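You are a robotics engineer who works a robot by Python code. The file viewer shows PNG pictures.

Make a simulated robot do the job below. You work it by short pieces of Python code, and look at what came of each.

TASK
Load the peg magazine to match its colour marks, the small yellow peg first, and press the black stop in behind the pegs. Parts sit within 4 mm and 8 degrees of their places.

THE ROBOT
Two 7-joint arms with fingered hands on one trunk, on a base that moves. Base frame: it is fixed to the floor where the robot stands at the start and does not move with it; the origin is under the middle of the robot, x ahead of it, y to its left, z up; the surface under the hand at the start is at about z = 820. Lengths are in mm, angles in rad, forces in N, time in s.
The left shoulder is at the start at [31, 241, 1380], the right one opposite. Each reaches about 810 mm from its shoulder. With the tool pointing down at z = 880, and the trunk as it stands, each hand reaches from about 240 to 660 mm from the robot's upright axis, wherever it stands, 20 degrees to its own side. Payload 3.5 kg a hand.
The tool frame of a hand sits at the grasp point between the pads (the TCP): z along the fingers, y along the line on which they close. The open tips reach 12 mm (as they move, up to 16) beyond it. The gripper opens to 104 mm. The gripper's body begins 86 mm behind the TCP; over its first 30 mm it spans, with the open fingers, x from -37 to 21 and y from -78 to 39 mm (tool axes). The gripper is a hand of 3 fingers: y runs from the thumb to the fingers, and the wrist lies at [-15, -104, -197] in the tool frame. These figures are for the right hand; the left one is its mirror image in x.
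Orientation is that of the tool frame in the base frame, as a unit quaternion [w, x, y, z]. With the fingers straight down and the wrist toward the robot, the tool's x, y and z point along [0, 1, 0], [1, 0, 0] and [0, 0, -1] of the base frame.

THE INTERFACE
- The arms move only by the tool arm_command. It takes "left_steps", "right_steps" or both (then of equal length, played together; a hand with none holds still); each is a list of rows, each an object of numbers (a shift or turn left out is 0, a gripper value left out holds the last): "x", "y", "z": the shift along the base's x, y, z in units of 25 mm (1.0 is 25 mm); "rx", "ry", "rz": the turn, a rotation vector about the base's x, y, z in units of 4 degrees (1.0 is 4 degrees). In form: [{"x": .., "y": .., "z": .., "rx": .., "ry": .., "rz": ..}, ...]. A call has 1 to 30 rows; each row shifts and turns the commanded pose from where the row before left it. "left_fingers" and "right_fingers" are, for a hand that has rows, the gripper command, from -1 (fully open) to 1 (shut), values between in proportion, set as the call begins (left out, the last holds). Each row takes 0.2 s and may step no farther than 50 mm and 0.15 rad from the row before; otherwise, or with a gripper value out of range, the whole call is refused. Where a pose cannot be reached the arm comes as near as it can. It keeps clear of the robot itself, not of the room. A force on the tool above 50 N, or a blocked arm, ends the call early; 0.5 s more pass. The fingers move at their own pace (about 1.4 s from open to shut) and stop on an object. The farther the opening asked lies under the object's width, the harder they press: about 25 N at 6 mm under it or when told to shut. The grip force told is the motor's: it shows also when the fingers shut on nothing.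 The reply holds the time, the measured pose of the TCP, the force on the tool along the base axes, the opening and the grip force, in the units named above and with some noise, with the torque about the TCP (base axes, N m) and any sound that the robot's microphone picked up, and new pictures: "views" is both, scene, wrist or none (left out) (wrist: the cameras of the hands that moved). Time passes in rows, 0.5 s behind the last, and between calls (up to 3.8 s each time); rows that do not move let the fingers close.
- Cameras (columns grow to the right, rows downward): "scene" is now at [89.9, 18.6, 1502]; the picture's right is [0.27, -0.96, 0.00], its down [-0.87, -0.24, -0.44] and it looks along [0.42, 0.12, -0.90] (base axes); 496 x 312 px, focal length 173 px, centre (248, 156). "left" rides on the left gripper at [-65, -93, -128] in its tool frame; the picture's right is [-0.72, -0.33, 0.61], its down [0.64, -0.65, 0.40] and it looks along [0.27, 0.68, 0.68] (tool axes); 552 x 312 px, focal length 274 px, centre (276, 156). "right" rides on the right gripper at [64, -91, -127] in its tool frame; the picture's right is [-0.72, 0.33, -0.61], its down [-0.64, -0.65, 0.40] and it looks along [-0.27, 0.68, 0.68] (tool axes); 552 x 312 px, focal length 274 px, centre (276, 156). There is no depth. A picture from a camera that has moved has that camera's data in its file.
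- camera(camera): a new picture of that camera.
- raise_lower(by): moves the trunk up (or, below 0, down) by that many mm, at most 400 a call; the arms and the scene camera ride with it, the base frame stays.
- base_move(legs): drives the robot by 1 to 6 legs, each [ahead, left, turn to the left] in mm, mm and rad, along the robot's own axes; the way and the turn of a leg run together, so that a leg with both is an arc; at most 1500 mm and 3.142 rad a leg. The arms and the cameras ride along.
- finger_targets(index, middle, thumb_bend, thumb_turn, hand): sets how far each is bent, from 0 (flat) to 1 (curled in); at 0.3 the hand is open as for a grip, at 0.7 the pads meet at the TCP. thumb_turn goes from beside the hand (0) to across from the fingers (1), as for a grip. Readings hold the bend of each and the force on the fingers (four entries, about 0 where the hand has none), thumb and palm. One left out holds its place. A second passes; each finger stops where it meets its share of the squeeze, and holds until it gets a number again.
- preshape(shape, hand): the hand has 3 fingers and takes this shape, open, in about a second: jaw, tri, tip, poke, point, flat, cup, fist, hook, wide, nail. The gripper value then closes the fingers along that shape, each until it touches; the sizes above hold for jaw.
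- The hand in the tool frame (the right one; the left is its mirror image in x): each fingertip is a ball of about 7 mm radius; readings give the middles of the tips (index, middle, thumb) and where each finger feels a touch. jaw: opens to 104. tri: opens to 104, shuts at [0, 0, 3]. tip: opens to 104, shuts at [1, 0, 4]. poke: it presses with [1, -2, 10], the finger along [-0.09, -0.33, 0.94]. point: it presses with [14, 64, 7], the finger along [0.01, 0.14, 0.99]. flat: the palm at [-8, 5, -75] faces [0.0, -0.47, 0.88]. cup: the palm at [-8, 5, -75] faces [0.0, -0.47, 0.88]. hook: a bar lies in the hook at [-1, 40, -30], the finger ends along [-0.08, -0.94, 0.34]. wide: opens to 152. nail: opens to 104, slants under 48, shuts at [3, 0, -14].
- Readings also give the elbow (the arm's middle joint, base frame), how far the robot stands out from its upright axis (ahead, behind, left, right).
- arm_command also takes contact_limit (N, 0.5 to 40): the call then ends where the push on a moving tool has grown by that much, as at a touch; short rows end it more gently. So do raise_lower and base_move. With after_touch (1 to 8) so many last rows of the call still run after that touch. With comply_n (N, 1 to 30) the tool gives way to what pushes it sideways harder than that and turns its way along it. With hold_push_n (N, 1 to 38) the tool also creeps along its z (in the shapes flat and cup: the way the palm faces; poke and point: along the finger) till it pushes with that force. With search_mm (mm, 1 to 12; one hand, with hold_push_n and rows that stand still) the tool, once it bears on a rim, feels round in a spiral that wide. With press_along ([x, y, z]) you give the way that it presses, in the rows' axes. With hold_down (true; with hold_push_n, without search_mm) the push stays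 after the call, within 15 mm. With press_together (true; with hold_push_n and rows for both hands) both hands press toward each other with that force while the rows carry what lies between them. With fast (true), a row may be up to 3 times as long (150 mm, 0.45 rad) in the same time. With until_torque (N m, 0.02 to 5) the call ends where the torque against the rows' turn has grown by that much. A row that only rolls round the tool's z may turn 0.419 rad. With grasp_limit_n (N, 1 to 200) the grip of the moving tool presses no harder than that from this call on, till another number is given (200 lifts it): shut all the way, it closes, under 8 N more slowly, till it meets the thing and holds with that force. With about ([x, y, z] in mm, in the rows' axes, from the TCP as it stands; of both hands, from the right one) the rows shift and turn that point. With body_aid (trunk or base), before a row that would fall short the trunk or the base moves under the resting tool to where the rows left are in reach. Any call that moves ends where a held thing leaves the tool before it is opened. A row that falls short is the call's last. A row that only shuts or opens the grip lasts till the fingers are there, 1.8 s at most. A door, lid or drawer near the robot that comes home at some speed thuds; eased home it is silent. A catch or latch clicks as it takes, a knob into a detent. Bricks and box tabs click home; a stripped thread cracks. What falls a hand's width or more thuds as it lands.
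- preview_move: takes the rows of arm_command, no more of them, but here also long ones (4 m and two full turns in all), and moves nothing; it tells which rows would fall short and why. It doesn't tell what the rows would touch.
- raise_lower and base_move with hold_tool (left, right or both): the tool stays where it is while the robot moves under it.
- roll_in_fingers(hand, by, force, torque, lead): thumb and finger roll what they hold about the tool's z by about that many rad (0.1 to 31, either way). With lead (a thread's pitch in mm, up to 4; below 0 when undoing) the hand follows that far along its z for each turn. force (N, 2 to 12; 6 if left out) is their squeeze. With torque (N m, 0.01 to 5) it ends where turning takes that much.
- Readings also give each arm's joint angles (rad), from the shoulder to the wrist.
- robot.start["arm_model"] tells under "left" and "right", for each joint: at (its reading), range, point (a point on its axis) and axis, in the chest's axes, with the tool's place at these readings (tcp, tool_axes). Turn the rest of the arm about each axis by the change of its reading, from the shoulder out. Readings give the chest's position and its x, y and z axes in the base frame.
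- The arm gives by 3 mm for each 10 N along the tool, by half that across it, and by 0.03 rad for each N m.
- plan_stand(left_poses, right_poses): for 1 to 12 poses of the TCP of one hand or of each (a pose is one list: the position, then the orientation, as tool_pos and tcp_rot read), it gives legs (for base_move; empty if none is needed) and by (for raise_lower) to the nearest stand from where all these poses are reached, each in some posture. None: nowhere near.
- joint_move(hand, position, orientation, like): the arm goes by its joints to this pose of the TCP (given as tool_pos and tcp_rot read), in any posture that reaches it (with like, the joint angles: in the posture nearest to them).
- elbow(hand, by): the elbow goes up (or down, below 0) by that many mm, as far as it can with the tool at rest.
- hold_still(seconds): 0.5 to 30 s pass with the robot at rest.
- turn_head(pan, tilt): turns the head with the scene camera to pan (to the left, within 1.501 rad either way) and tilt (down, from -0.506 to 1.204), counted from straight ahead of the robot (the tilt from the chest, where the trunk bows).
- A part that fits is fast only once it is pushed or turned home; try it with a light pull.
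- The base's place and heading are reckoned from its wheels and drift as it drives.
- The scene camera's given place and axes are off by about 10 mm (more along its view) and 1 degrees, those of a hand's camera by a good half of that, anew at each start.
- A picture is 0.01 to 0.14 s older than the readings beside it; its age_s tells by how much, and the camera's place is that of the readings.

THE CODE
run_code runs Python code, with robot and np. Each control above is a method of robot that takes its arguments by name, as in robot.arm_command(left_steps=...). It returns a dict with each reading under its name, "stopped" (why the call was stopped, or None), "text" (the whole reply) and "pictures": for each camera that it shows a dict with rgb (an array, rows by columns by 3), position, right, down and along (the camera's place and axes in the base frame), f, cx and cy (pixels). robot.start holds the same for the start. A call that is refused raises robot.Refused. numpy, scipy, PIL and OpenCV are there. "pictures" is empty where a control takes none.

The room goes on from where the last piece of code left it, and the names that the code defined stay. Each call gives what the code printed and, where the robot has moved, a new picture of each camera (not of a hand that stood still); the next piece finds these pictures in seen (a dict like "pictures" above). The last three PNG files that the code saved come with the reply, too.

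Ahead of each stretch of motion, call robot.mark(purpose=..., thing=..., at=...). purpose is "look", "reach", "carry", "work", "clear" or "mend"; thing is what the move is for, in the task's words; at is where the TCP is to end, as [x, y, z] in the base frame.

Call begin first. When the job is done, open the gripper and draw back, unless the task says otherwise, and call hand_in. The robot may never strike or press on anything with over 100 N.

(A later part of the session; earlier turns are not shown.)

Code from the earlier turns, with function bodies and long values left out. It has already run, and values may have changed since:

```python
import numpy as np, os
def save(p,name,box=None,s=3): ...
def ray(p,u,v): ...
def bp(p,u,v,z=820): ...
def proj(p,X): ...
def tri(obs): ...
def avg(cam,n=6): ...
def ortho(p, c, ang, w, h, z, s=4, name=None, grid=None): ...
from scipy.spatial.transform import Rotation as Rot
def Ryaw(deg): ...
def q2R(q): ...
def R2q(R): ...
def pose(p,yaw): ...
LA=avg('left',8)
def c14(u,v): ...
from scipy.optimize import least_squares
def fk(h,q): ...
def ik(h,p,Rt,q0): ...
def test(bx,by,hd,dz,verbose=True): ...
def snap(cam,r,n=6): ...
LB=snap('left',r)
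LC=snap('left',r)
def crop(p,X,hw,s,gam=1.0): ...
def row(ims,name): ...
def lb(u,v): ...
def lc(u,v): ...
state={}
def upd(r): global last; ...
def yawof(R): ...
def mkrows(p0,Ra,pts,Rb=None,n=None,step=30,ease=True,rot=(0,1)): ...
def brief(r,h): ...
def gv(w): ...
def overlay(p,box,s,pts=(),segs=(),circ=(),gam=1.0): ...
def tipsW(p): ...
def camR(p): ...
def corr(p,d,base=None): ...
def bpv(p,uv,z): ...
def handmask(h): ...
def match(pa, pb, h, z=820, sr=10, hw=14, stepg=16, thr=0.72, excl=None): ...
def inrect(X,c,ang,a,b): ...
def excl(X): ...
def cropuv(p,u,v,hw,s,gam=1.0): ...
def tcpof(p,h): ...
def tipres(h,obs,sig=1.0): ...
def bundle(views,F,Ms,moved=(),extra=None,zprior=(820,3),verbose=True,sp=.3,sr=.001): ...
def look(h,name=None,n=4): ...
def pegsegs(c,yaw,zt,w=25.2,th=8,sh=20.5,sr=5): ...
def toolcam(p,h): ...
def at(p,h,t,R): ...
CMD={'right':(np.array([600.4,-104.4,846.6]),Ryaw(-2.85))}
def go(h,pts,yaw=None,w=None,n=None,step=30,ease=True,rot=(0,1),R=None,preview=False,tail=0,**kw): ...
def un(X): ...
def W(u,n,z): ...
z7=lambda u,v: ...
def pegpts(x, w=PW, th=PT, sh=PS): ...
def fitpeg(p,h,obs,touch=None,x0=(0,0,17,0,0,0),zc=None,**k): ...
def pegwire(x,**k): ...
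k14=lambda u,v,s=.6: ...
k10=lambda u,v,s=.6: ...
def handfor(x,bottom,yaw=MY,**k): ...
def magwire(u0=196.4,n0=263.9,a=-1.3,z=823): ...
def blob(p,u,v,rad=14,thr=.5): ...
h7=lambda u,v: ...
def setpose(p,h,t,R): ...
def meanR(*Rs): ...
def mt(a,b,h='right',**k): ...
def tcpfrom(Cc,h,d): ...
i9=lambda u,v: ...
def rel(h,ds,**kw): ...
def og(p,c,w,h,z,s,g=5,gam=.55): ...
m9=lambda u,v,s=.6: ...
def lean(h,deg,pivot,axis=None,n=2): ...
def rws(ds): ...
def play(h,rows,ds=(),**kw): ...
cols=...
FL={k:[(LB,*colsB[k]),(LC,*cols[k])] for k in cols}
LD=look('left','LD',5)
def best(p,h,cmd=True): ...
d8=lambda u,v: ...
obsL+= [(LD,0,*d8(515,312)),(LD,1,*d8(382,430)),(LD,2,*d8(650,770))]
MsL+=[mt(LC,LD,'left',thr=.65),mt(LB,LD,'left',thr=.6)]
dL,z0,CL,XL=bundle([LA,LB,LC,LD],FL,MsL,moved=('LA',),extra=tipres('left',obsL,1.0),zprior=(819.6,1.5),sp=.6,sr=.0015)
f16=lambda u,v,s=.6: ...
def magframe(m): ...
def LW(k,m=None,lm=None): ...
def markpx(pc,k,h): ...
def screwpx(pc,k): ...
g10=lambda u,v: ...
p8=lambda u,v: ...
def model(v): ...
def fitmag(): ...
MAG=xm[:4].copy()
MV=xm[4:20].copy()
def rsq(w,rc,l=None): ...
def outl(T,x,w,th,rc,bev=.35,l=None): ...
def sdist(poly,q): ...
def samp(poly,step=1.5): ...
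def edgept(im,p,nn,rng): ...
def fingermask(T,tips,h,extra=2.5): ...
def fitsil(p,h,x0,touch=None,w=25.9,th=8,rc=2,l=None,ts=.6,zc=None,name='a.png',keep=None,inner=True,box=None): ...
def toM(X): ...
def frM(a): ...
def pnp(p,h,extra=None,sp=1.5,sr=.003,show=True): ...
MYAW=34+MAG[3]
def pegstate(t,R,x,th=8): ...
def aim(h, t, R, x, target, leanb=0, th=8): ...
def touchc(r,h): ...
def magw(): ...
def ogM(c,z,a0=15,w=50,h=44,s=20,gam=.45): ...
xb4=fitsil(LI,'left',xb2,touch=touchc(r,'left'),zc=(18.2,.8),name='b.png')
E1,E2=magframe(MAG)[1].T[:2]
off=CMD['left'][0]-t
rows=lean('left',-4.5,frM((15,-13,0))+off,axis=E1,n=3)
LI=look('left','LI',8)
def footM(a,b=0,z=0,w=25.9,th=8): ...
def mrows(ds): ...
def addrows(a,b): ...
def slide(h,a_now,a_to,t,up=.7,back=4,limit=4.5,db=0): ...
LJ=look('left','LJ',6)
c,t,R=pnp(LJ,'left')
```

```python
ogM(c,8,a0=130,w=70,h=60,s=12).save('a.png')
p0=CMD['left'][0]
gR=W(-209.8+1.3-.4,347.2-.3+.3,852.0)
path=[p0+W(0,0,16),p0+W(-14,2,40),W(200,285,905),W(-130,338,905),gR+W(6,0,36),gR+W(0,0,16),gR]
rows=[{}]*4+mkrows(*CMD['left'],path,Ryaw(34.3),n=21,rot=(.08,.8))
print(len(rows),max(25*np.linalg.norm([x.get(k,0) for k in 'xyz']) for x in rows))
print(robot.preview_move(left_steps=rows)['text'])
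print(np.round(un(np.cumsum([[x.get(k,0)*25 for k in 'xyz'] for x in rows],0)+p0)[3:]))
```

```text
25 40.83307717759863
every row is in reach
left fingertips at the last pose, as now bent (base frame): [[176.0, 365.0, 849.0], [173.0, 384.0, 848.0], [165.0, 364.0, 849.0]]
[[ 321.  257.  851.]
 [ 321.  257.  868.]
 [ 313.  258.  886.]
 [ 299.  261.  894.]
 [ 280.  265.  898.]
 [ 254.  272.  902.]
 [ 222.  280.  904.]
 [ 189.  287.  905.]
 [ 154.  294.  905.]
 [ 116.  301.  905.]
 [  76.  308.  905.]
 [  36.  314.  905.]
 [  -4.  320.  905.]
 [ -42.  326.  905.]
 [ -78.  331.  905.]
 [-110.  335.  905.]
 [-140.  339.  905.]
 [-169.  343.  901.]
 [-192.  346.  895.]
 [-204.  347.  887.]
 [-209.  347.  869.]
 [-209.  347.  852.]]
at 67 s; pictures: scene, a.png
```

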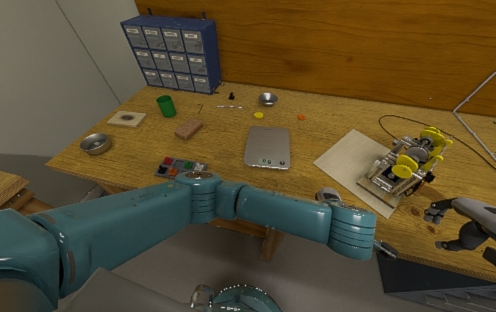

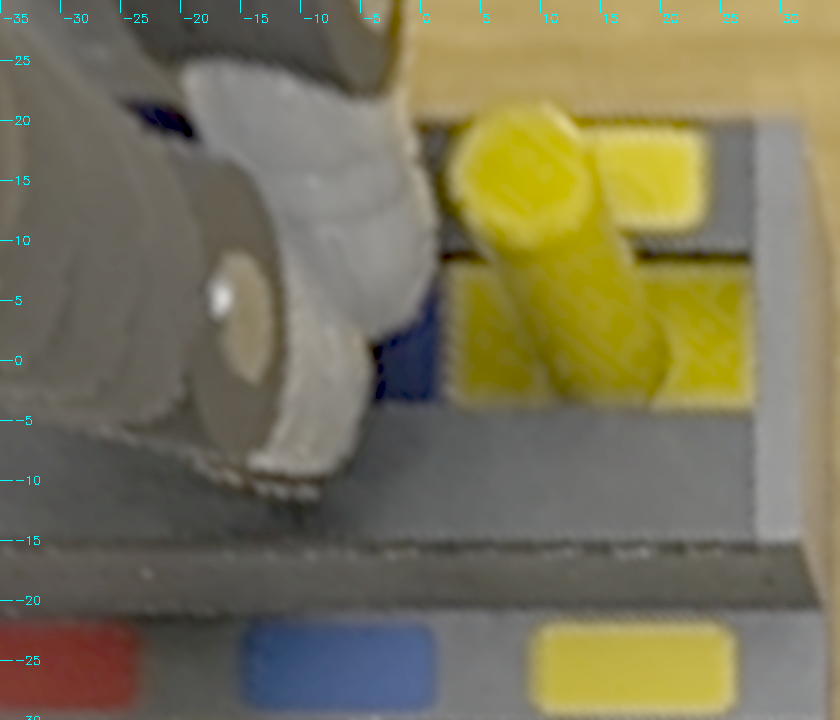

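```python
def release(h,w=28,up=(-4,0,26)):
    p0,R=CMD[h];e=p0+W(*up)
    rows=[{}]*4+mkrows(p0,R,[p0+W(0,0,14),e],R,n=2,ease=False)
    r=robot.arm_command(**{h+'_steps':rows,h+'_fingers':gv(w)});upd(r);brief(r,h);CMD[h]=(e,R);return r
robot.mark(purpose="clear",thing="blue peg",at=[float(v) for v in (p0+W(-4,0,26)).round()])
r=release('left',27)
LK=look('left','LK',4);best(LK,'left');c,t,R=pnp(LK,'left');ogM(c,8,a0=130,w=90,h=60,s=9).save('b.png')
if r['stopped'] is None and r['left_grip_force']<1:
    robot.mark(purpose="reach",thing="red peg",at=[float(v) for v in gR.round()])
    p0=CMD['left'][0]
    r=go('left',[p0+W(-30,6,18),W(150,293,903),W(-130,338,903),gR+W(5,0,34),gR+W(0,0,16),gR],yaw=34.3,n=19,rot=(0,.8))
    LE=look('left','LE2',4);Le=best(LE,'left')
    overlay(Le,(240,160,340,260),9,segs=pegsegs(W(-209.8,347.2,0),34.3,831.8,26),circ=[(Y,7) for Y in tipsW(LE)],gam=.6).save('a.png')
```

```text
left t 69.1 stopped None pos [390.9, -116.8, 876.9] yaw 32.26 z [ 0.022  0.002 -1.   ] F [0.2, 0.0, -0.1] T [-0.03, -0.02, 0.0] w 26.6 gf 0.1
   tips [[-5.9, 19.5, 4.0], [10.9, 21.4, 4.1], [-0.1, -22.6, 2.7]] ff [0.0, 0.1, 0.0, 0.0, 0.0, 0.0] q [1.115, -0.105, -1.48, 1.733, 0.312, -1.871, 1.6]
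  look left [ 390.62 -116.8   878.48] yaw 32.32 z [ 0.021  0.004 -1.   ]
pnp ['rN', 'bN', 'yN'] rms px 0.32 tcpM [120.99  -2.04  53.57] vs pose [120.04  -1.67  54.37] yaw 31.72 dR [-0.02 -0.08  0.06]
left t 73.3 stopped None pos [171.1, 369.7, 851.2] yaw 36.10 z [-0.001 -0.002 -1.   ] F [0.2, 0.2, -0.3] T [-0.03, 0.01, 0.01] w 26.6 gf 0.0
   tips [[-5.9, 19.5, 4.0], [10.9, 21.4, 4.1], [-0.1, -22.6, 2.7]] ff [0.1, 0.1, 0.0, 0.1, 0.0, 0.1] q [0.951, 1.473, -1.253, 1.983, 0.754, -0.745, 0.984]
  look left [171.31 367.3  852.  ] yaw 36.15 z [-0.001 -0.002 -1.   ]
at 73 s; pictures: scene, left, b.png, a.png
```

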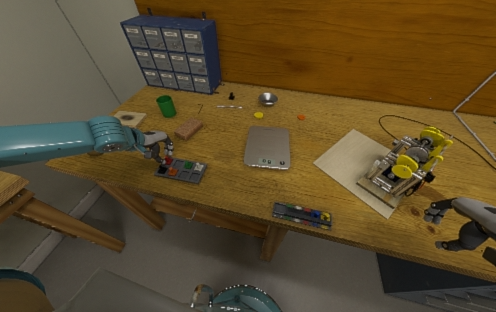

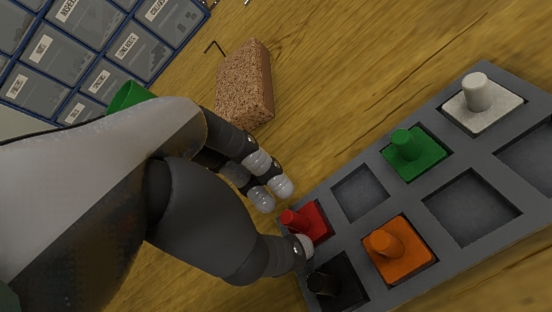

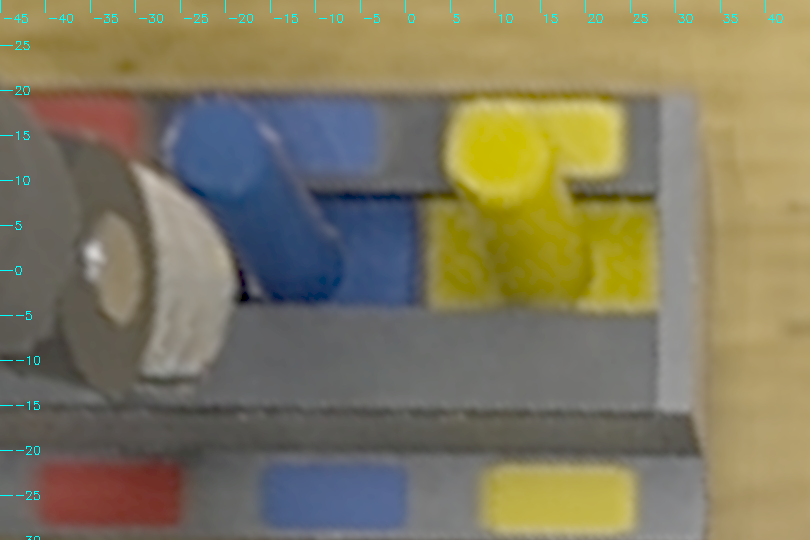

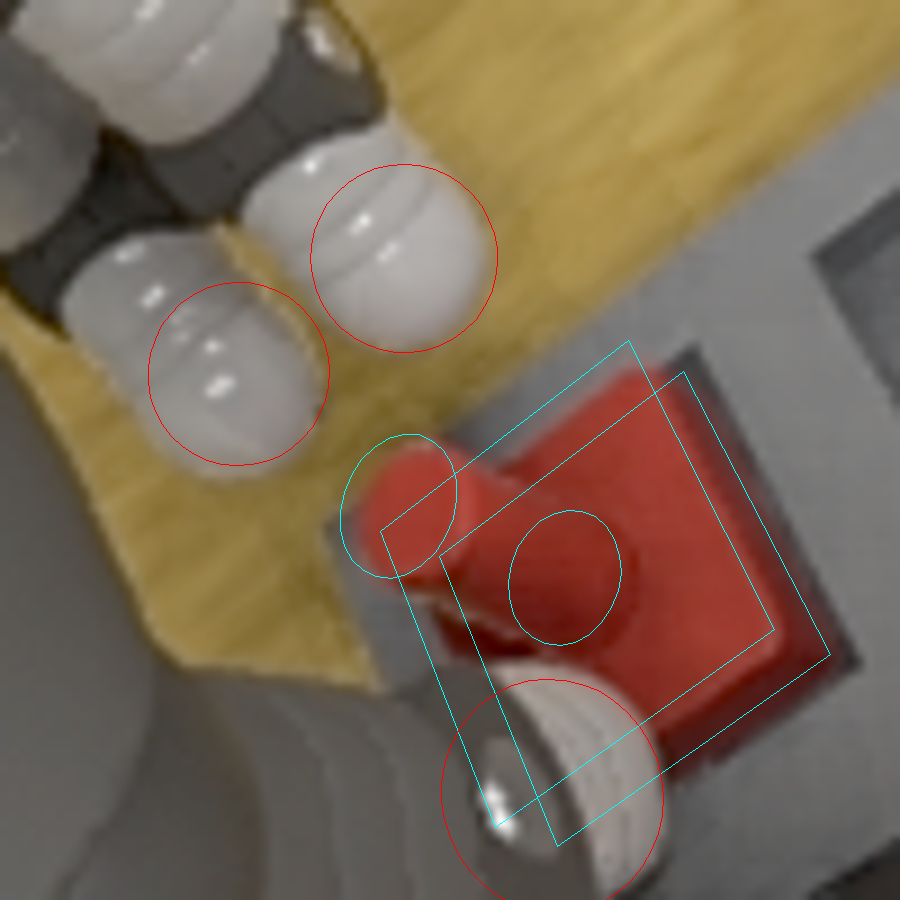

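```python
CMD['left']=(CMD['left'][0],meanR(state['left'][1],q2R(last['left_tcp_rot'])))
T=toolcam(LE,'left')
for zt in (18.5,19.5,20.5): print(zt,bp(T,240+417/9,160+520/9,zt-20.5))
xr=fitsil(LE,'left',[1,-.5,19.5,0,0,2],zc=(19.6,.6),inner=True,name='a.png',box=(265,180,345,260))
print(un(CMD['left'][0]),un(LE['tcp']))
```

```text
18.5 [-1.297 -3.41  -2.   ]
19.5 [-0.797 -2.731 -1.   ]
20.5 [-0.297 -2.051  0.   ]
peg [  0.   -2.9  19.4 -13.1  19.5   3.2] sd [ 0.6  1.3  0.5 12.5  3.4  2.3] n 44 0 rms 0.47 tail [ 0.3 -0.3] bottom [ 2.6 -1.  26.7]
[-208.9  347.2  852. ] [-209.474  347.733  851.734]
at 73 s; pictures: a.png
```

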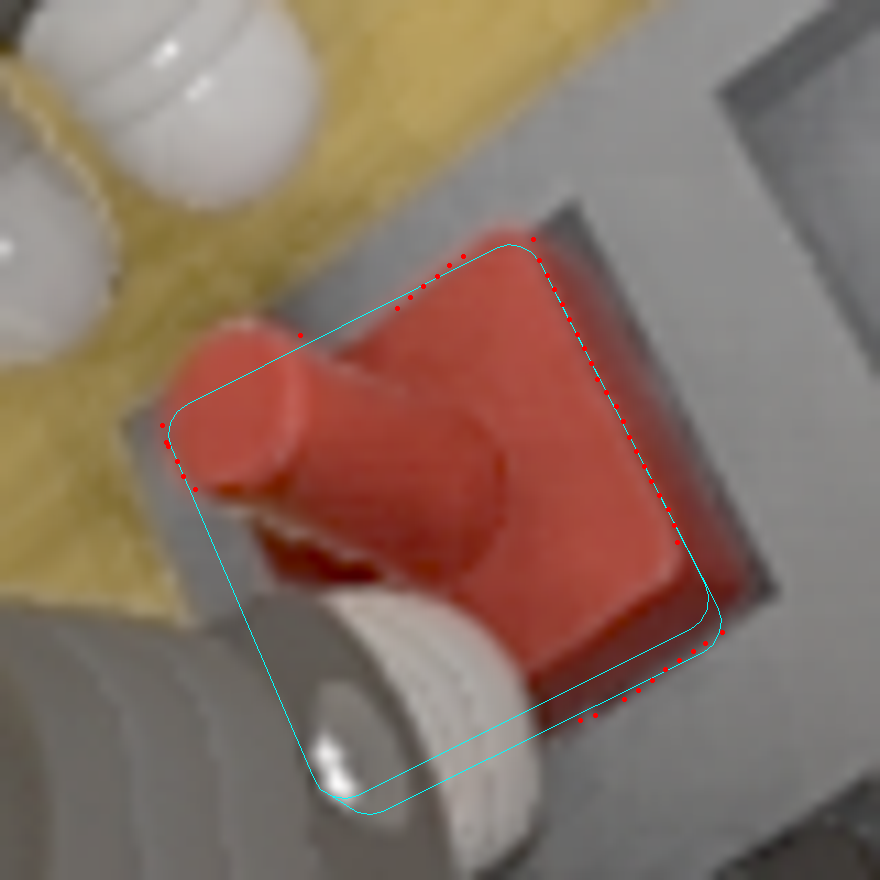

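```python
def topfit(pc,X,rad=5,rng=2.2):
    # centre of a stem's top face from its far (silhouette) arc
    im=255*(np.asarray(pc['rgb'])/255.)**.7;X=np.array(X,float)
    d=X-pc['position'];az=np.arctan2(d[1],d[0]);th=az+np.linspace(-1.45,1.45,25)
    ring=lambda X,th:proj(pc,X+rad*np.c_[np.cos(th),np.sin(th),0*th])
    for rg in (rng+1.5,rng,1.2):
        a=ring(X,th);tg=ring(X,th+.01)-a;tg/=np.linalg.norm(tg,axis=1)[:,None];q,g,ok=edgept(im,a,np.c_[tg[:,1],-tg[:,0]],rg);q=q[ok&(g>6)]
        s=least_squares(lambda x:sdist(ring(np.r_[x,X[2]],np.linspace(0,2*np.pi,60)[:-1]),q),X[:2],loss='soft_l1',f_scale=.4);X=np.r_[s.x,X[2]]
    return proj(pc,X),len(q),np.sqrt(np.mean(s.fun**2))
FL2={k:list(v) for k,v in FL.items()}
ims=[]
for k in ('red','green','white','orange','black'):
    X0=XL[k].copy();X0[2]=852.3
    if k=='black': X0=bp(Le,316,283,852.3)
    if k=='red': X0=bp(Le,240+417/9,160+520/9,852.3)
    uv,n,e=topfit(Le,X0);print(k,uv,n,round(e,2));FL2[k].append((LE,*uv));ims.append(cropuv(LE,*uv,14,9,.6))
row(ims,'a.png')
_,z0,CL2,XL2=bundle([LA,LB,LC,LD,LE],FL2,MsL,moved=('LA',),extra=tipres('left',obsL,1.0),zprior=(819.6,1.5),sp=.6,sr=.0015,verbose=False)
print(_,z0)
for k in cols: print(k,un(XL2[k]).round(1))
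t,R=tcpfrom(CL2['LE2'],'left',_);print(un(t),yawof(R),'red in tool',R.T@(XL2['red']-t))
```

```text
red [286.566 217.457] 25 0.46
green [400.307 137.38 ] 25 0.32
white [474.057  81.074] 25 0.19
orange [380.525 240.167] 23 0.44
black [315.272 282.564] 25 0.41
[ 0.003 -0.013 -0.001 -1.341 -3.744 -3.358] 820.2150009687466
red [-209.9  348.   850.1]
blue [-167.2  344.4  853. ]
green [-129.2  343.8  852.3]
white [-87.8 344.1 852.8]
orange [-167.   305.5  852.3]
black [-206.5  304.5  853.2]
[-209.396  348.632  852.206] 35.6123261426597 red in tool [ 0.524 -0.649  2.113]
at 73 s; pictures: a.png
```

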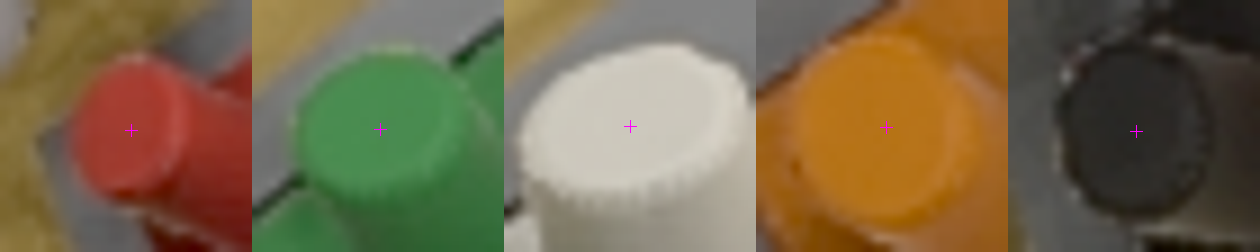

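```python
r=rel('left',[(1.8,-2.6,-.4,-.8)]+[(0,0,0)]*5,w=0,grasp_limit_n=10)
LF=look('left','LF',6);Lf=best(LF,'left')
print(touchc(r,'left'))
overlay(Lf,(240,160,340,260),9,gam=.6).save('a.png')
```

```text
left t 75.0 stopped None pos [169.8, 366.1, 850.8] yaw 35.64 z [ 0.  0. -1.] F [-0.3, 0.5, 0.7] T [0.01, 0.0, 0.03] w 2.0 gf 7.2
   tips [[-6.7, 9.0, 3.6], [11.1, 6.2, 3.3], [-0.2, -8.1, 3.4]] ff [5.1, 2.6, 0.0, 0.1, 6.4, 0.1] q [0.946, 1.478, -1.255, 1.995, 0.747, -0.74, 0.988]
    left_mean force [-0.1, 0.01, 0.52]
    left_touch [[-2.7, 5.4, 3.7], [6.2, 4.2, 3.1], [0.9, -2.9, 2.7]]
    right_mean force [-0.07, 0.07, 0.23]
   un [-208.6  345.5  850.8] cmd [-207.1  344.6  851.6] Fun [-0.6  0.   0.7]
  look left [169.77 366.57 852.27] yaw 35.67 z [-0.001 -0.    -1.   ]
[1.367 2.289 3.433]
at 75 s; pictures: scene, left, a.png
```

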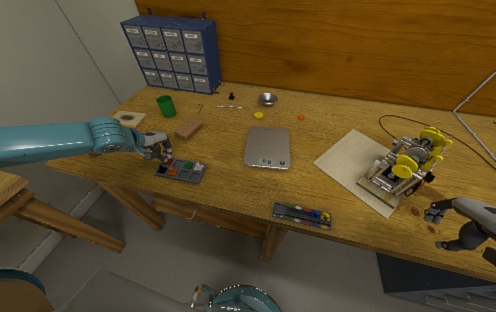

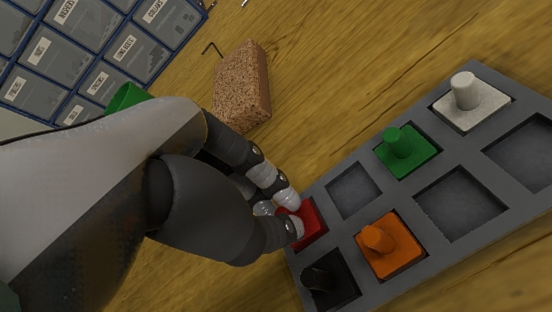

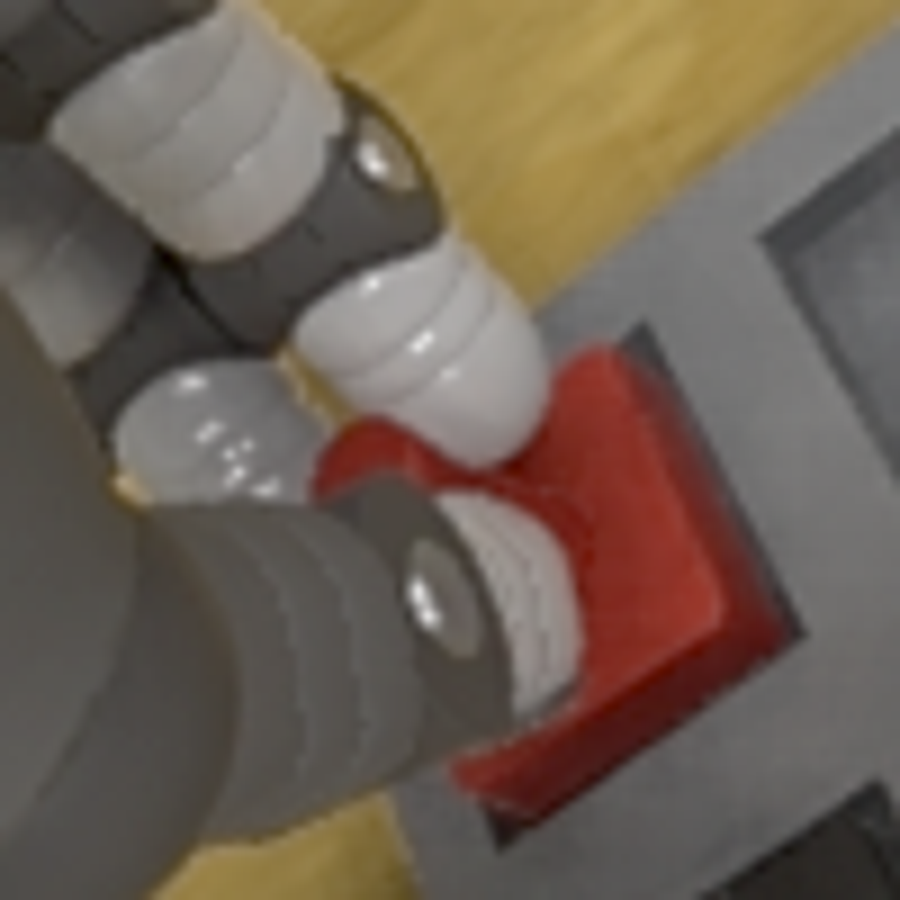

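```python
def carry(h,thing,e=W(183,262,872),yaw=33.5,tilt=4):
    p0=CMD[h][0];u0=un(p0)
    Rc=Rot.from_rotvec(E1*np.radians(tilt)).as_matrix()@Ryaw(yaw)
    path=[p0+W(0,0,16),p0+W(6,-1,38),p0+W(50,-12,50),W(110,278,898),e]
    robot.mark(purpose="carry",thing=thing,at=[float(v) for v in e.round()])
    return go(h,path,R=Rc,rot=(.2,1),step=31)
r=carry('left',"red peg")
LG=look('left','LG2',8);Lg=best(LG,'left')
c,t,R=pnp(LG,'left');tc=touchc(r,'left');print(tc)
xr=fitsil(LG,'left',[1.3,2,18.5,0,0,0],touch=tc,name='a.png');pegstate(t,R,xr)
```

```text
left t 78.8 stopped None pos [320.6, -3.5, 871.7] yaw 33.48 z [ 0.053  0.04  -0.998] F [0.1, -0.3, -1.1] T [0.04, -0.02, 0.01] w 1.6 gf 6.9
   tips [[-6.8, 8.6, 4.2], [10.4, 7.1, 2.4], [0.4, -7.1, 2.0]] ff [6.4, 4.9, 0.0, 0.1, 6.2, 0.1] q [1.065, 0.321, -1.482, 2.175, 0.253, -1.906, 1.602]
    left_touch [[-2.3, 6.4, 3.8], [6.3, 5.7, 2.9], [0.7, -1.9, 1.9]]
  look left [319.6   -3.98 871.63] yaw 33.53 z [ 0.053  0.038 -0.998]
pnp ['s1', 's2', 'gF', 'gN', 'wF', 'wN', 'rF', 'rN', 'bF'] rms px 0.36 tcpM [-12.48   0.33  48.48] vs pose [-13.38   0.38  48.59] yaw 33.66 dR [ 0.   -0.1   0.15]
[1.363 2.843 2.867]
peg [ 2.4  1.8 18.7  4.2  1.   7.2] sd [0.3 0.5 0.9 1.3 1.2 0.8] n 54 29 rms 0.40 tail [-1.2 -0.1] bottom [ 2.6  1.3 26.6]
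peg bottom (a,b,z) [-15.1    3.35  21.99] rot about (a,b,z) [-0.4  1.2 -6.4]
at 79 s; pictures: scene, left, a.png
```

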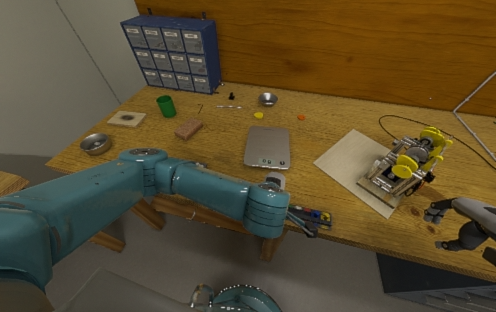

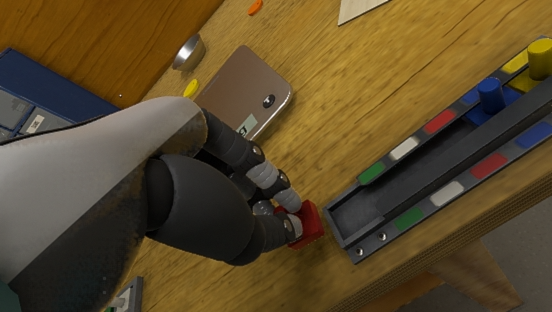

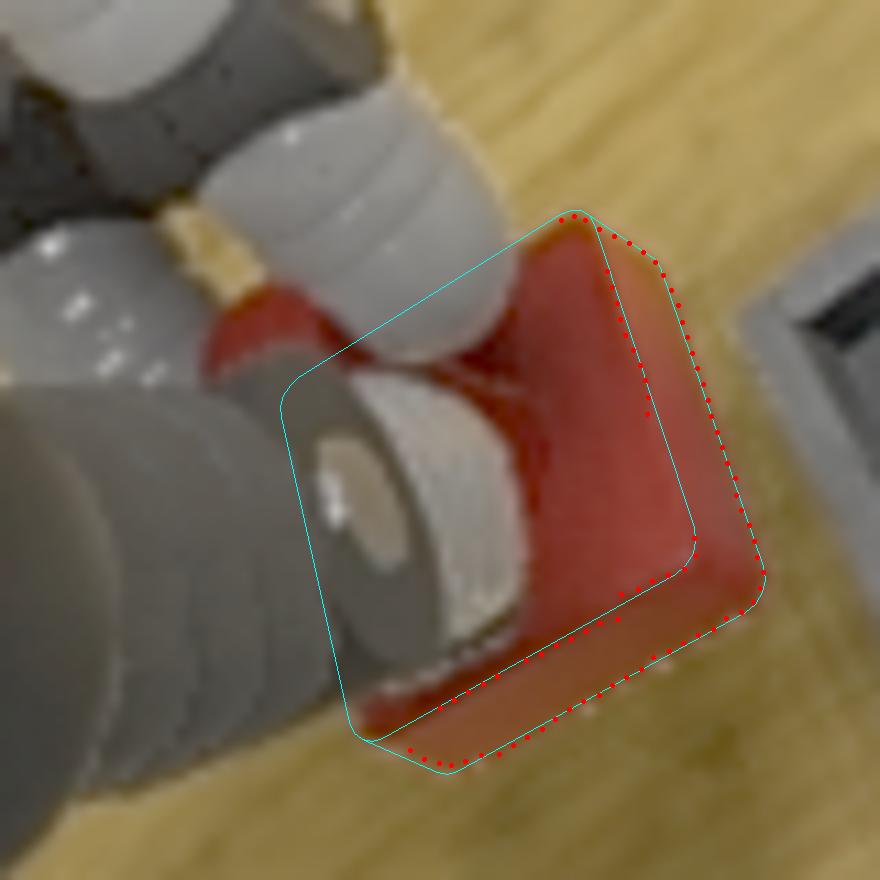

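```python
xr=fitsil(LG,'left',xr,touch=tc,w=25.4,name=None);pegstate(t,R,xr)
def aim(h,t,R,x,target,leanb=0,tilta=0,th=8):
    d,Rp=pegpts(np.array(x,float),th=th)
    Rd=Rot.from_rotvec(E1*np.radians(tilta)-E2*np.radians(leanb)).as_matrix()@Ryaw(MYAW)@Rp.T;td=frM(target)-Rd@d['bot']
    p0,Ra=CMD[h];return p0+td-t,Rd@R.T@Ra
tp,Rh=aim('left',t,R,xr,(15.3,1.2,10),leanb=.5,tilta=6)
print(un(tp),yawof(Rh),un(Rh[:,2]))
t2,R2=aim('left',t,R,xr,(15.3,0,0),leanb=0);t3,R3=aim('left',t,R,xr,(25,0,0),leanb=4);t4,R4=aim('left',t,R,xr,(95,0,0),leanb=4)
rows=mkrows(*CMD['left'],[tp+W(-6,0,8),tp],Rh,n=4)+mkrows(tp,Rh,[t2],R2,n=3)+mkrows(t2,R2,[t3],R3,n=2)+mkrows(t3,R3,[t4],R4,n=4)
print(robot.preview_move(left_steps=rows)['text'])
```

```text
peg [ 2.1  1.5 18.5  4.3  0.   7.3] sd [0.3 0.4 0.8 1.1 1.2 0.8] n 54 30 rms 0.31 tail [-1.1  0.4] bottom [ 2.2  0.9 26.5]
peg bottom (a,b,z) [-14.69   2.99  22.11] rot about (a,b,z) [-0.5  0.3 -6.6]
[212.852 256.932 859.48 ] 40.24342410728106 [ 0.008  0.182 -0.983]
every row is in reach
left fingertips at the last pose, as now bent (base frame): [[387.0, -96.0, 847.0], [375.0, -83.0, 847.0], [370.0, -99.0, 847.0]]
at 79 s; pictures: scene
```

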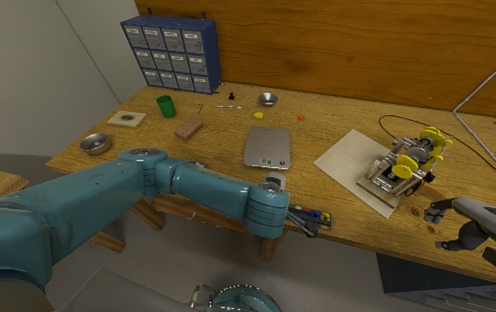

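```python
robot.mark(purpose="carry",thing="red peg",at=[float(v) for v in tp.round()])
r=go('left',[tp+W(-7,1,7),tp],R=Rh,n=4)
LH=look('left','LH2',8);Lh=best(LH,'left')
c,t,R=pnp(LH,'left');b,e=pegstate(t,R,xr)
x2=fitsil(LH,'left',xr,touch=touchc(r,'left'),w=25.4,zc=(xr[2],.6),name='a.png');pegstate(t,R,x2)
ogM(c,MV[2],s=16).save('b.png')
```

```text
left t 80.0 stopped None pos [333.1, -32.8, 859.7] yaw 40.24 z [ 0.152  0.094 -0.984] F [-0.7, -0.2, -1.4] T [0.0, -0.01, -0.01] w 1.7 gf 6.6
   tips [[-6.8, 8.6, 4.2], [10.4, 7.1, 2.4], [0.4, -7.1, 2.0]] ff [6.4, 4.9, 0.0, 0.1, 6.1, 0.0] q [1.033, 0.178, -1.581, 2.068, 0.084, -1.997, 1.744]
    left_touch [[-3.1, 6.0, 3.9], [5.9, 6.0, 3.3], [0.8, -1.7, 2.8]]
  look left [332.9  -31.71 860.54] yaw 40.21 z [ 0.152  0.093 -0.984]
pnp ['s1', 's2', 'gF', 'gN', 'wF', 'wN', 'rN', 'bF', 'bN'] rms px 0.31 tcpM [18.22 -4.17 36.46] vs pose [17.24 -4.22 36.72] yaw 40.34 dR [-0.03 -0.08  0.09]
peg bottom (a,b,z) [16.07  1.2  10.51] rot about (a,b,z) [ 6.  -0.5 -0.1]
peg [ 1.8  0.8 18.1  8.9  0.5  6.6] sd [0.2 0.3 0.5 1.2 1.1 0.8] n 52 24 rms 0.35 tail [-0.5 -0.6] bottom [ 1.9 -0.5 26. ]
peg bottom (a,b,z) [16.49 -0.21 10.71] rot about (a,b,z) [ 1.4 -0.4  0.6]
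at 80 s; pictures: scene, left, a.png, b.png
```

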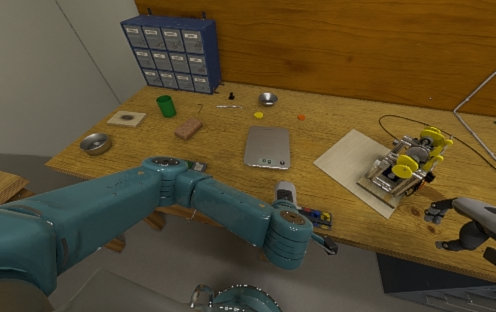

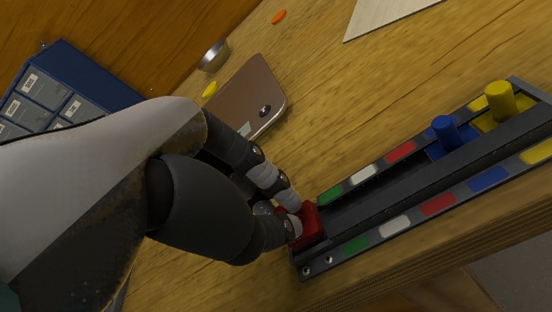

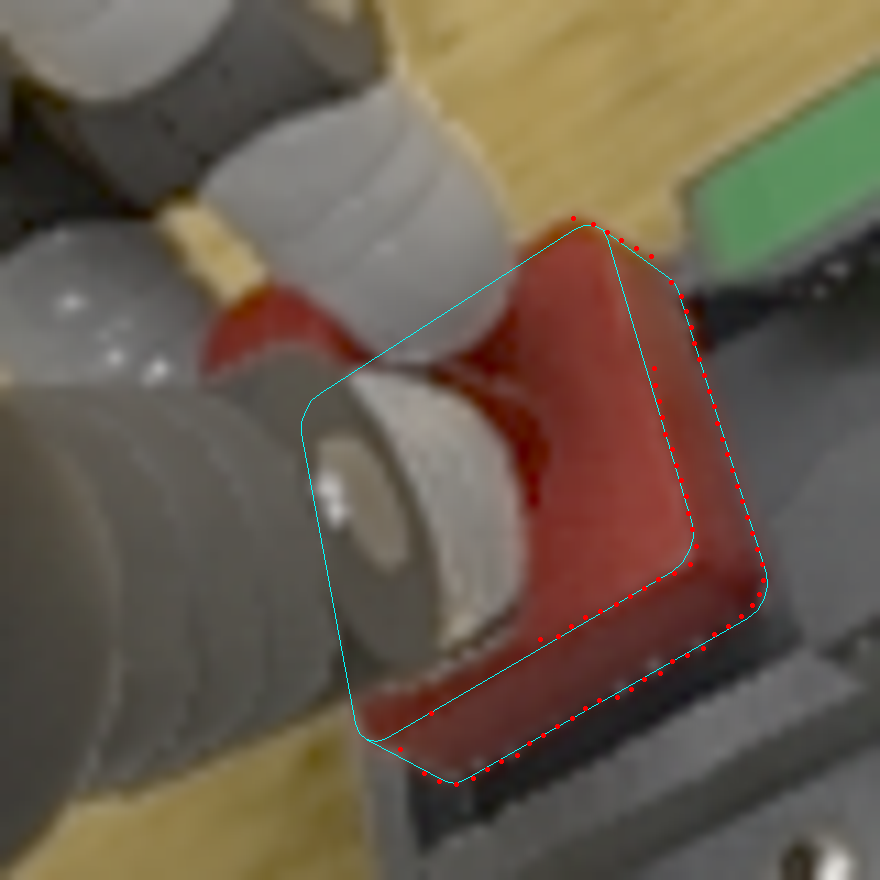

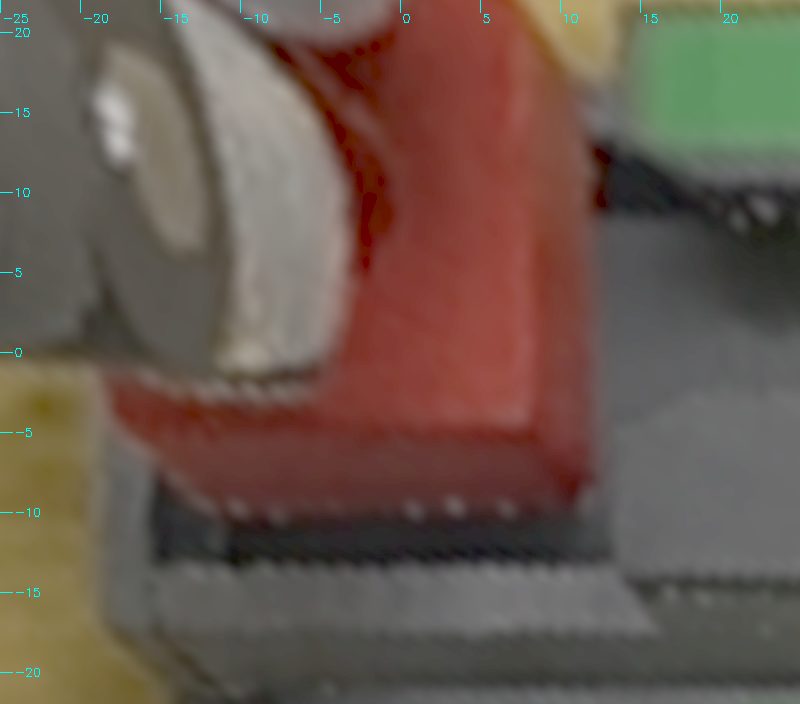

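```python
def pushrows(h,rows,f=2.5):
    r=robot.arm_command(**{h+'_steps':rows},hold_push_n=f,press_along=[0,0,-1]);upd(r);brief(r,h)
    CMD[h]=state[h];print('   Fun',un(r[h+'_contact_force']).round(1),un(r[h+'_mean force']).round(1) if h+'_mean force' in r else None);return r
robot.mark(purpose="carry",thing="red peg",at=[float(v) for v in t2.round()])
r=pushrows('left',mrows([(-.5,.7,0),(0,0,0),(0,0,0)]+[(0,-.7,0)]*5+[(0,0,0)]*3))
LI=look('left','LI',8);Li=best(LI,'left',False)
c,t,R=pnp(LI,'left');pegstate(t,R,xr)
row([overlay(c,(250,170,370,280),7,gam=.5),ogM(c,MV[2],s=16)],'a.png')
```

```text
left t 82.6 stopped None pos [330.5, -32.5, 851.6] yaw 40.25 z [ 0.153  0.093 -0.984] F [1.3, 1.4, 2.9] T [0.03, -0.02, -0.01] w 1.8 gf 7.5
   tips [[-6.8, 8.6, 4.2], [10.4, 7.1, 2.4], [-0.3, -7.4, 2.5]] ff [7.4, 5.4, 0.0, 0.0, 5.3, 0.1] q [1.019, 0.182, -1.595, 2.061, 0.065, -1.986, 1.751]
    left_mean force [0.39, 0.02, 0.28]
    left_touch [[-3.1, 6.2, 3.9], [6.4, 5.9, 3.2], [0.9, -1.5, 2.8]]
    right_mean force [0.11, 0.05, 0.17]
   Fun [-0.4  1.9  2.9] [0.2 0.3 0.3]
  look left [330.94 -32.4  853.04] yaw 40.25 z [ 0.15   0.093 -0.984]
pnp ['s1', 's2', 'gF', 'gN', 'wF', 'wN', 'rN', 'bN'] rms px 0.19 tcpM [17.29 -6.36 29.04] vs pose [16.19 -5.87 29.13] yaw 40.37 dR [-0.04 -0.09  0.11]
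peg bottom (a,b,z) [15.15 -1.04  3.07] rot about (a,b,z) [ 5.9 -0.5 -0. ]
at 83 s; pictures: scene, left, a.png
```

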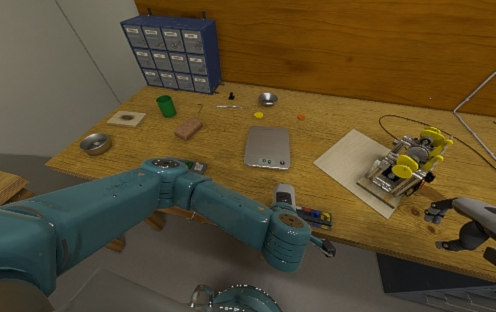

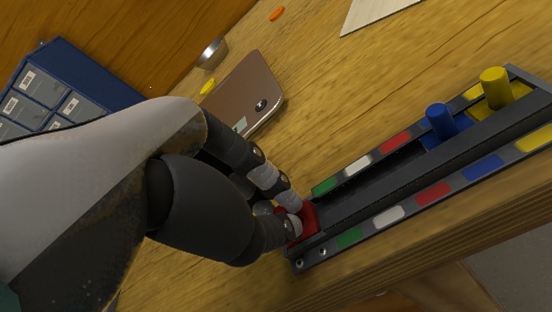

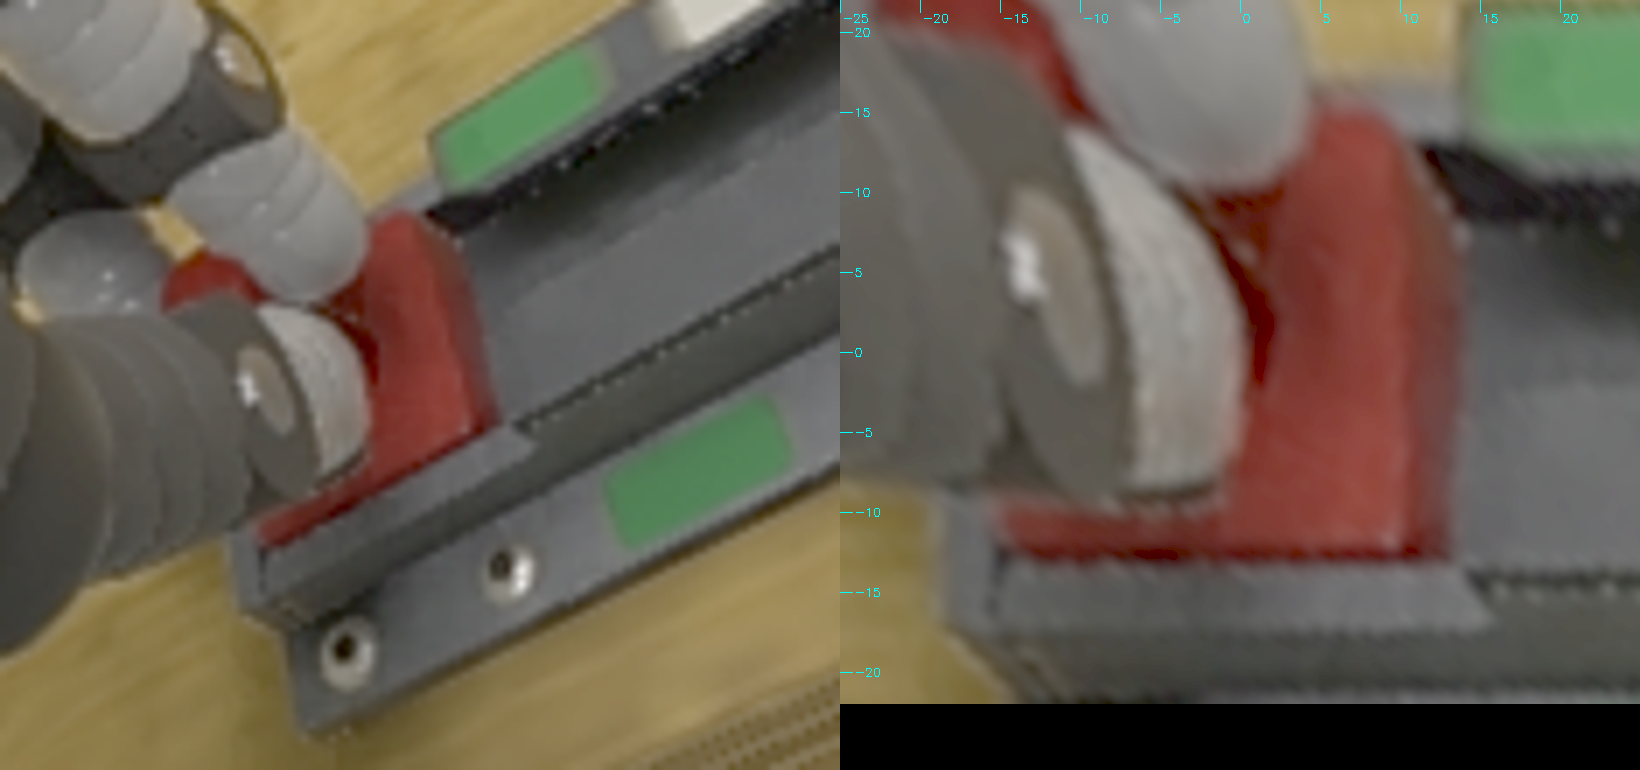

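```python
def upright(h,t,deg=5.5,db=.9,f=2.5):
    off=CMD[h][0]-t
    rows=addrows(lean(h,-deg,frM((15,-13,0))+off,axis=E1,n=3),mrows([(0,db/3,0)]*3))+[{}]*2
    return pushrows(h,rows,f)
r=upright('left',t)
LI=look('left','LI',8);Li=best(LI,'left',False)
c,t,R=pnp(LI,'left');b,e=pegstate(t,R,xr)
row([overlay(c,(260,180,350,270),8,segs=footM(b[0],w=25.5),gam=.5),ogM(c,8,s=16)],'a.png')
```

```text
left t 84.1 stopped None pos [331.8, -30.7, 852.9] yaw 39.93 z [ 0.074  0.045 -0.996] F [0.1, -0.6, 0.8] T [0.01, -0.02, 0.0] w 0.1 gf 7.8
   tips [[-5.7, 8.1, 3.9], [10.9, 6.4, 4.2], [0.2, -7.4, 2.3]] ff [10.6, 7.8, 0.0, 0.0, 8.1, 0.0] q [1.018, 0.19, -1.52, 2.042, 0.166, -1.962, 1.705]
    left_mean force [-0.54, -0.61, 2.76]
    left_touch [[-1.7, 6.2, 3.7], [6.2, 5.3, 3.9], [1.2, -0.3, 2.6]]
    right_mean force [0.14, -0.21, 0.12]
   Fun [ 0.6 -0.3  0.8] [ 0.2 -0.8  2.8]
  look left [331.73 -30.58 853.12] yaw 40.15 z [ 0.075  0.045 -0.996]
pnp ['s1', 's2', 'gF', 'gN', 'wF', 'wN', 'rN', 'bF', 'bN'] rms px 0.27 tcpM [16.67 -3.8  28.79] vs pose [15.24 -4.02 29.82] yaw 40.17 dR [-0.02 -0.09  0.12]
peg bottom (a,b,z) [14.5  -0.87  2.45] rot about (a,b,z) [ 0.7 -0.5 -0.1]
at 84 s; pictures: scene, left, a.png
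```

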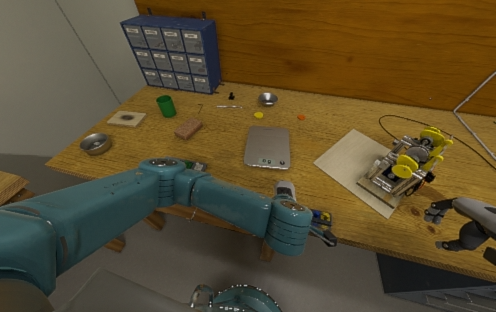

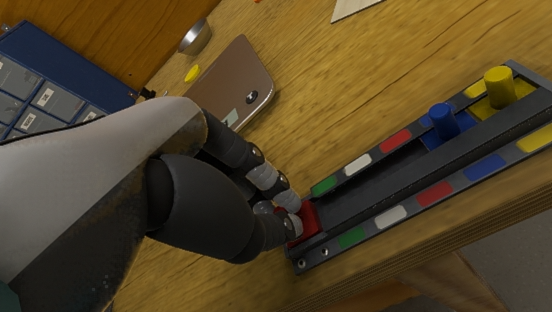

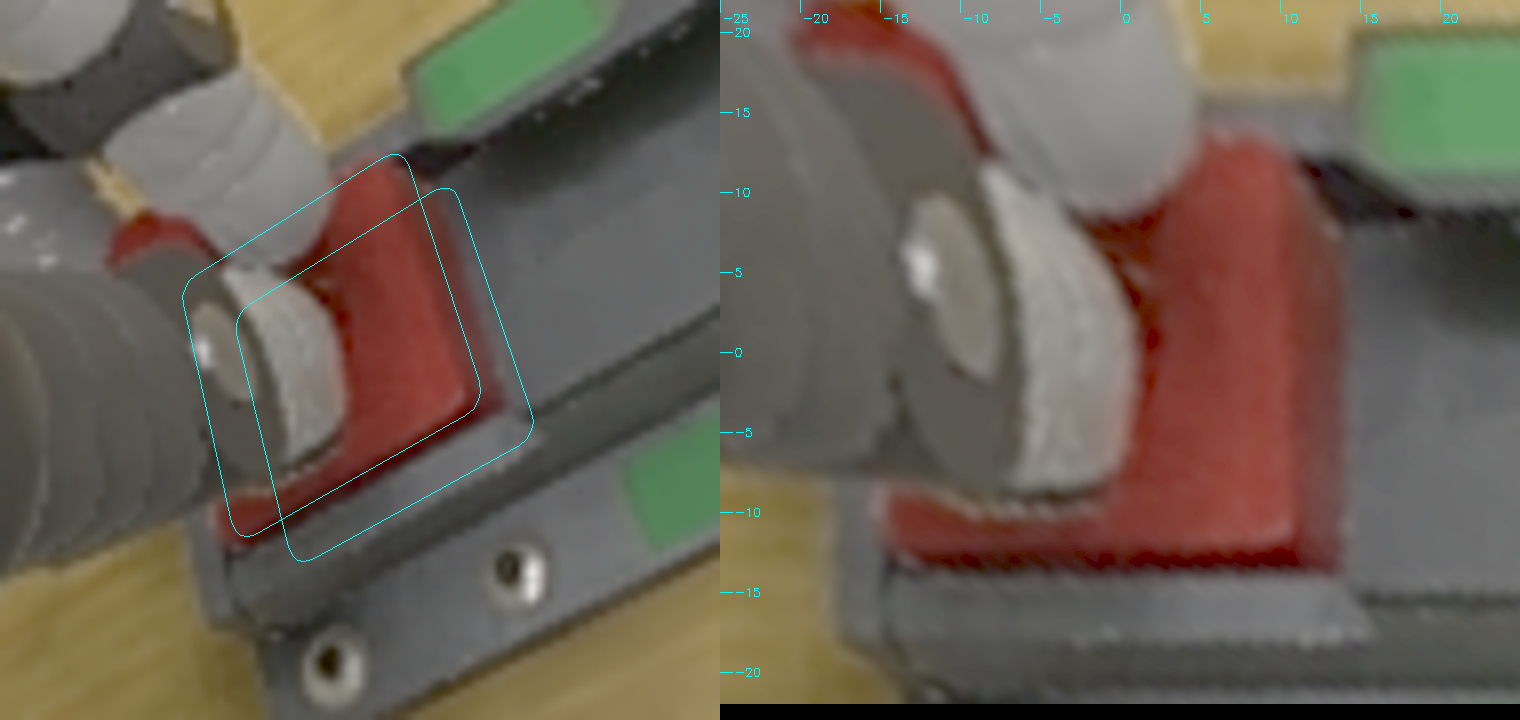

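```python
robot.mark(purpose="work",thing="red peg",at=[float(v) for v in (CMD['left'][0]+E1*80).round()])
r=slide('left',13.6,95.5,t,up=.3,db=-.1)
LJ=look('left','LJ',6);Lj=best(LJ,'left',False)
c,t,R=pnp(LJ,'left');pegstate(t,R,xr)
ogM(c,8.5,a0=115,w=100,h=60,s=11).save('a.png')
```

```text
left t 89.6 stopped None pos [374.7, -97.2, 850.8] yaw 40.29 z [ 0.112 -0.015 -0.994] F [-0.8, 0.1, 0.5] T [0.04, 0.02, 0.01] w 0.0 gf 6.9
   tips [[-6.0, 7.9, 5.2], [10.9, 6.4, 4.2], [0.2, -7.4, 2.3]] ff [10.4, 9.7, 0.1, 0.0, 6.2, 0.1] q [1.005, -0.031, -1.506, 1.808, 0.141, -1.899, 1.728]
    left_mean force [-0.13, 0.16, 1.77]
    left_touch [[-2.6, 6.6, 3.4], [7.2, 6.4, 7.2], [0.3, -0.2, 3.4]]
    right_mean force [0.15, -0.01, -0.28]
   Fun [-0.5 -0.6  0.5] [-0.2 -0.   1.8] 25
  look left [375.87 -97.67 853.16] yaw 40.46 z [ 0.112 -0.012 -0.994]
pnp ['s2', 'gN', 'wN', 'bF', 'bN', 'yN'] rms px 0.46 tcpM [96.86 -4.25 29.  ] vs pose [94.96 -3.76 28.79] yaw 40.55 dR [-0.   -0.15  0.17]
peg bottom (a,b,z) [96.56 -1.31  2.58] rot about (a,b,z) [ 0.7 -4.5 -0. ]
at 90 s; pictures: scene, left, a.png
```

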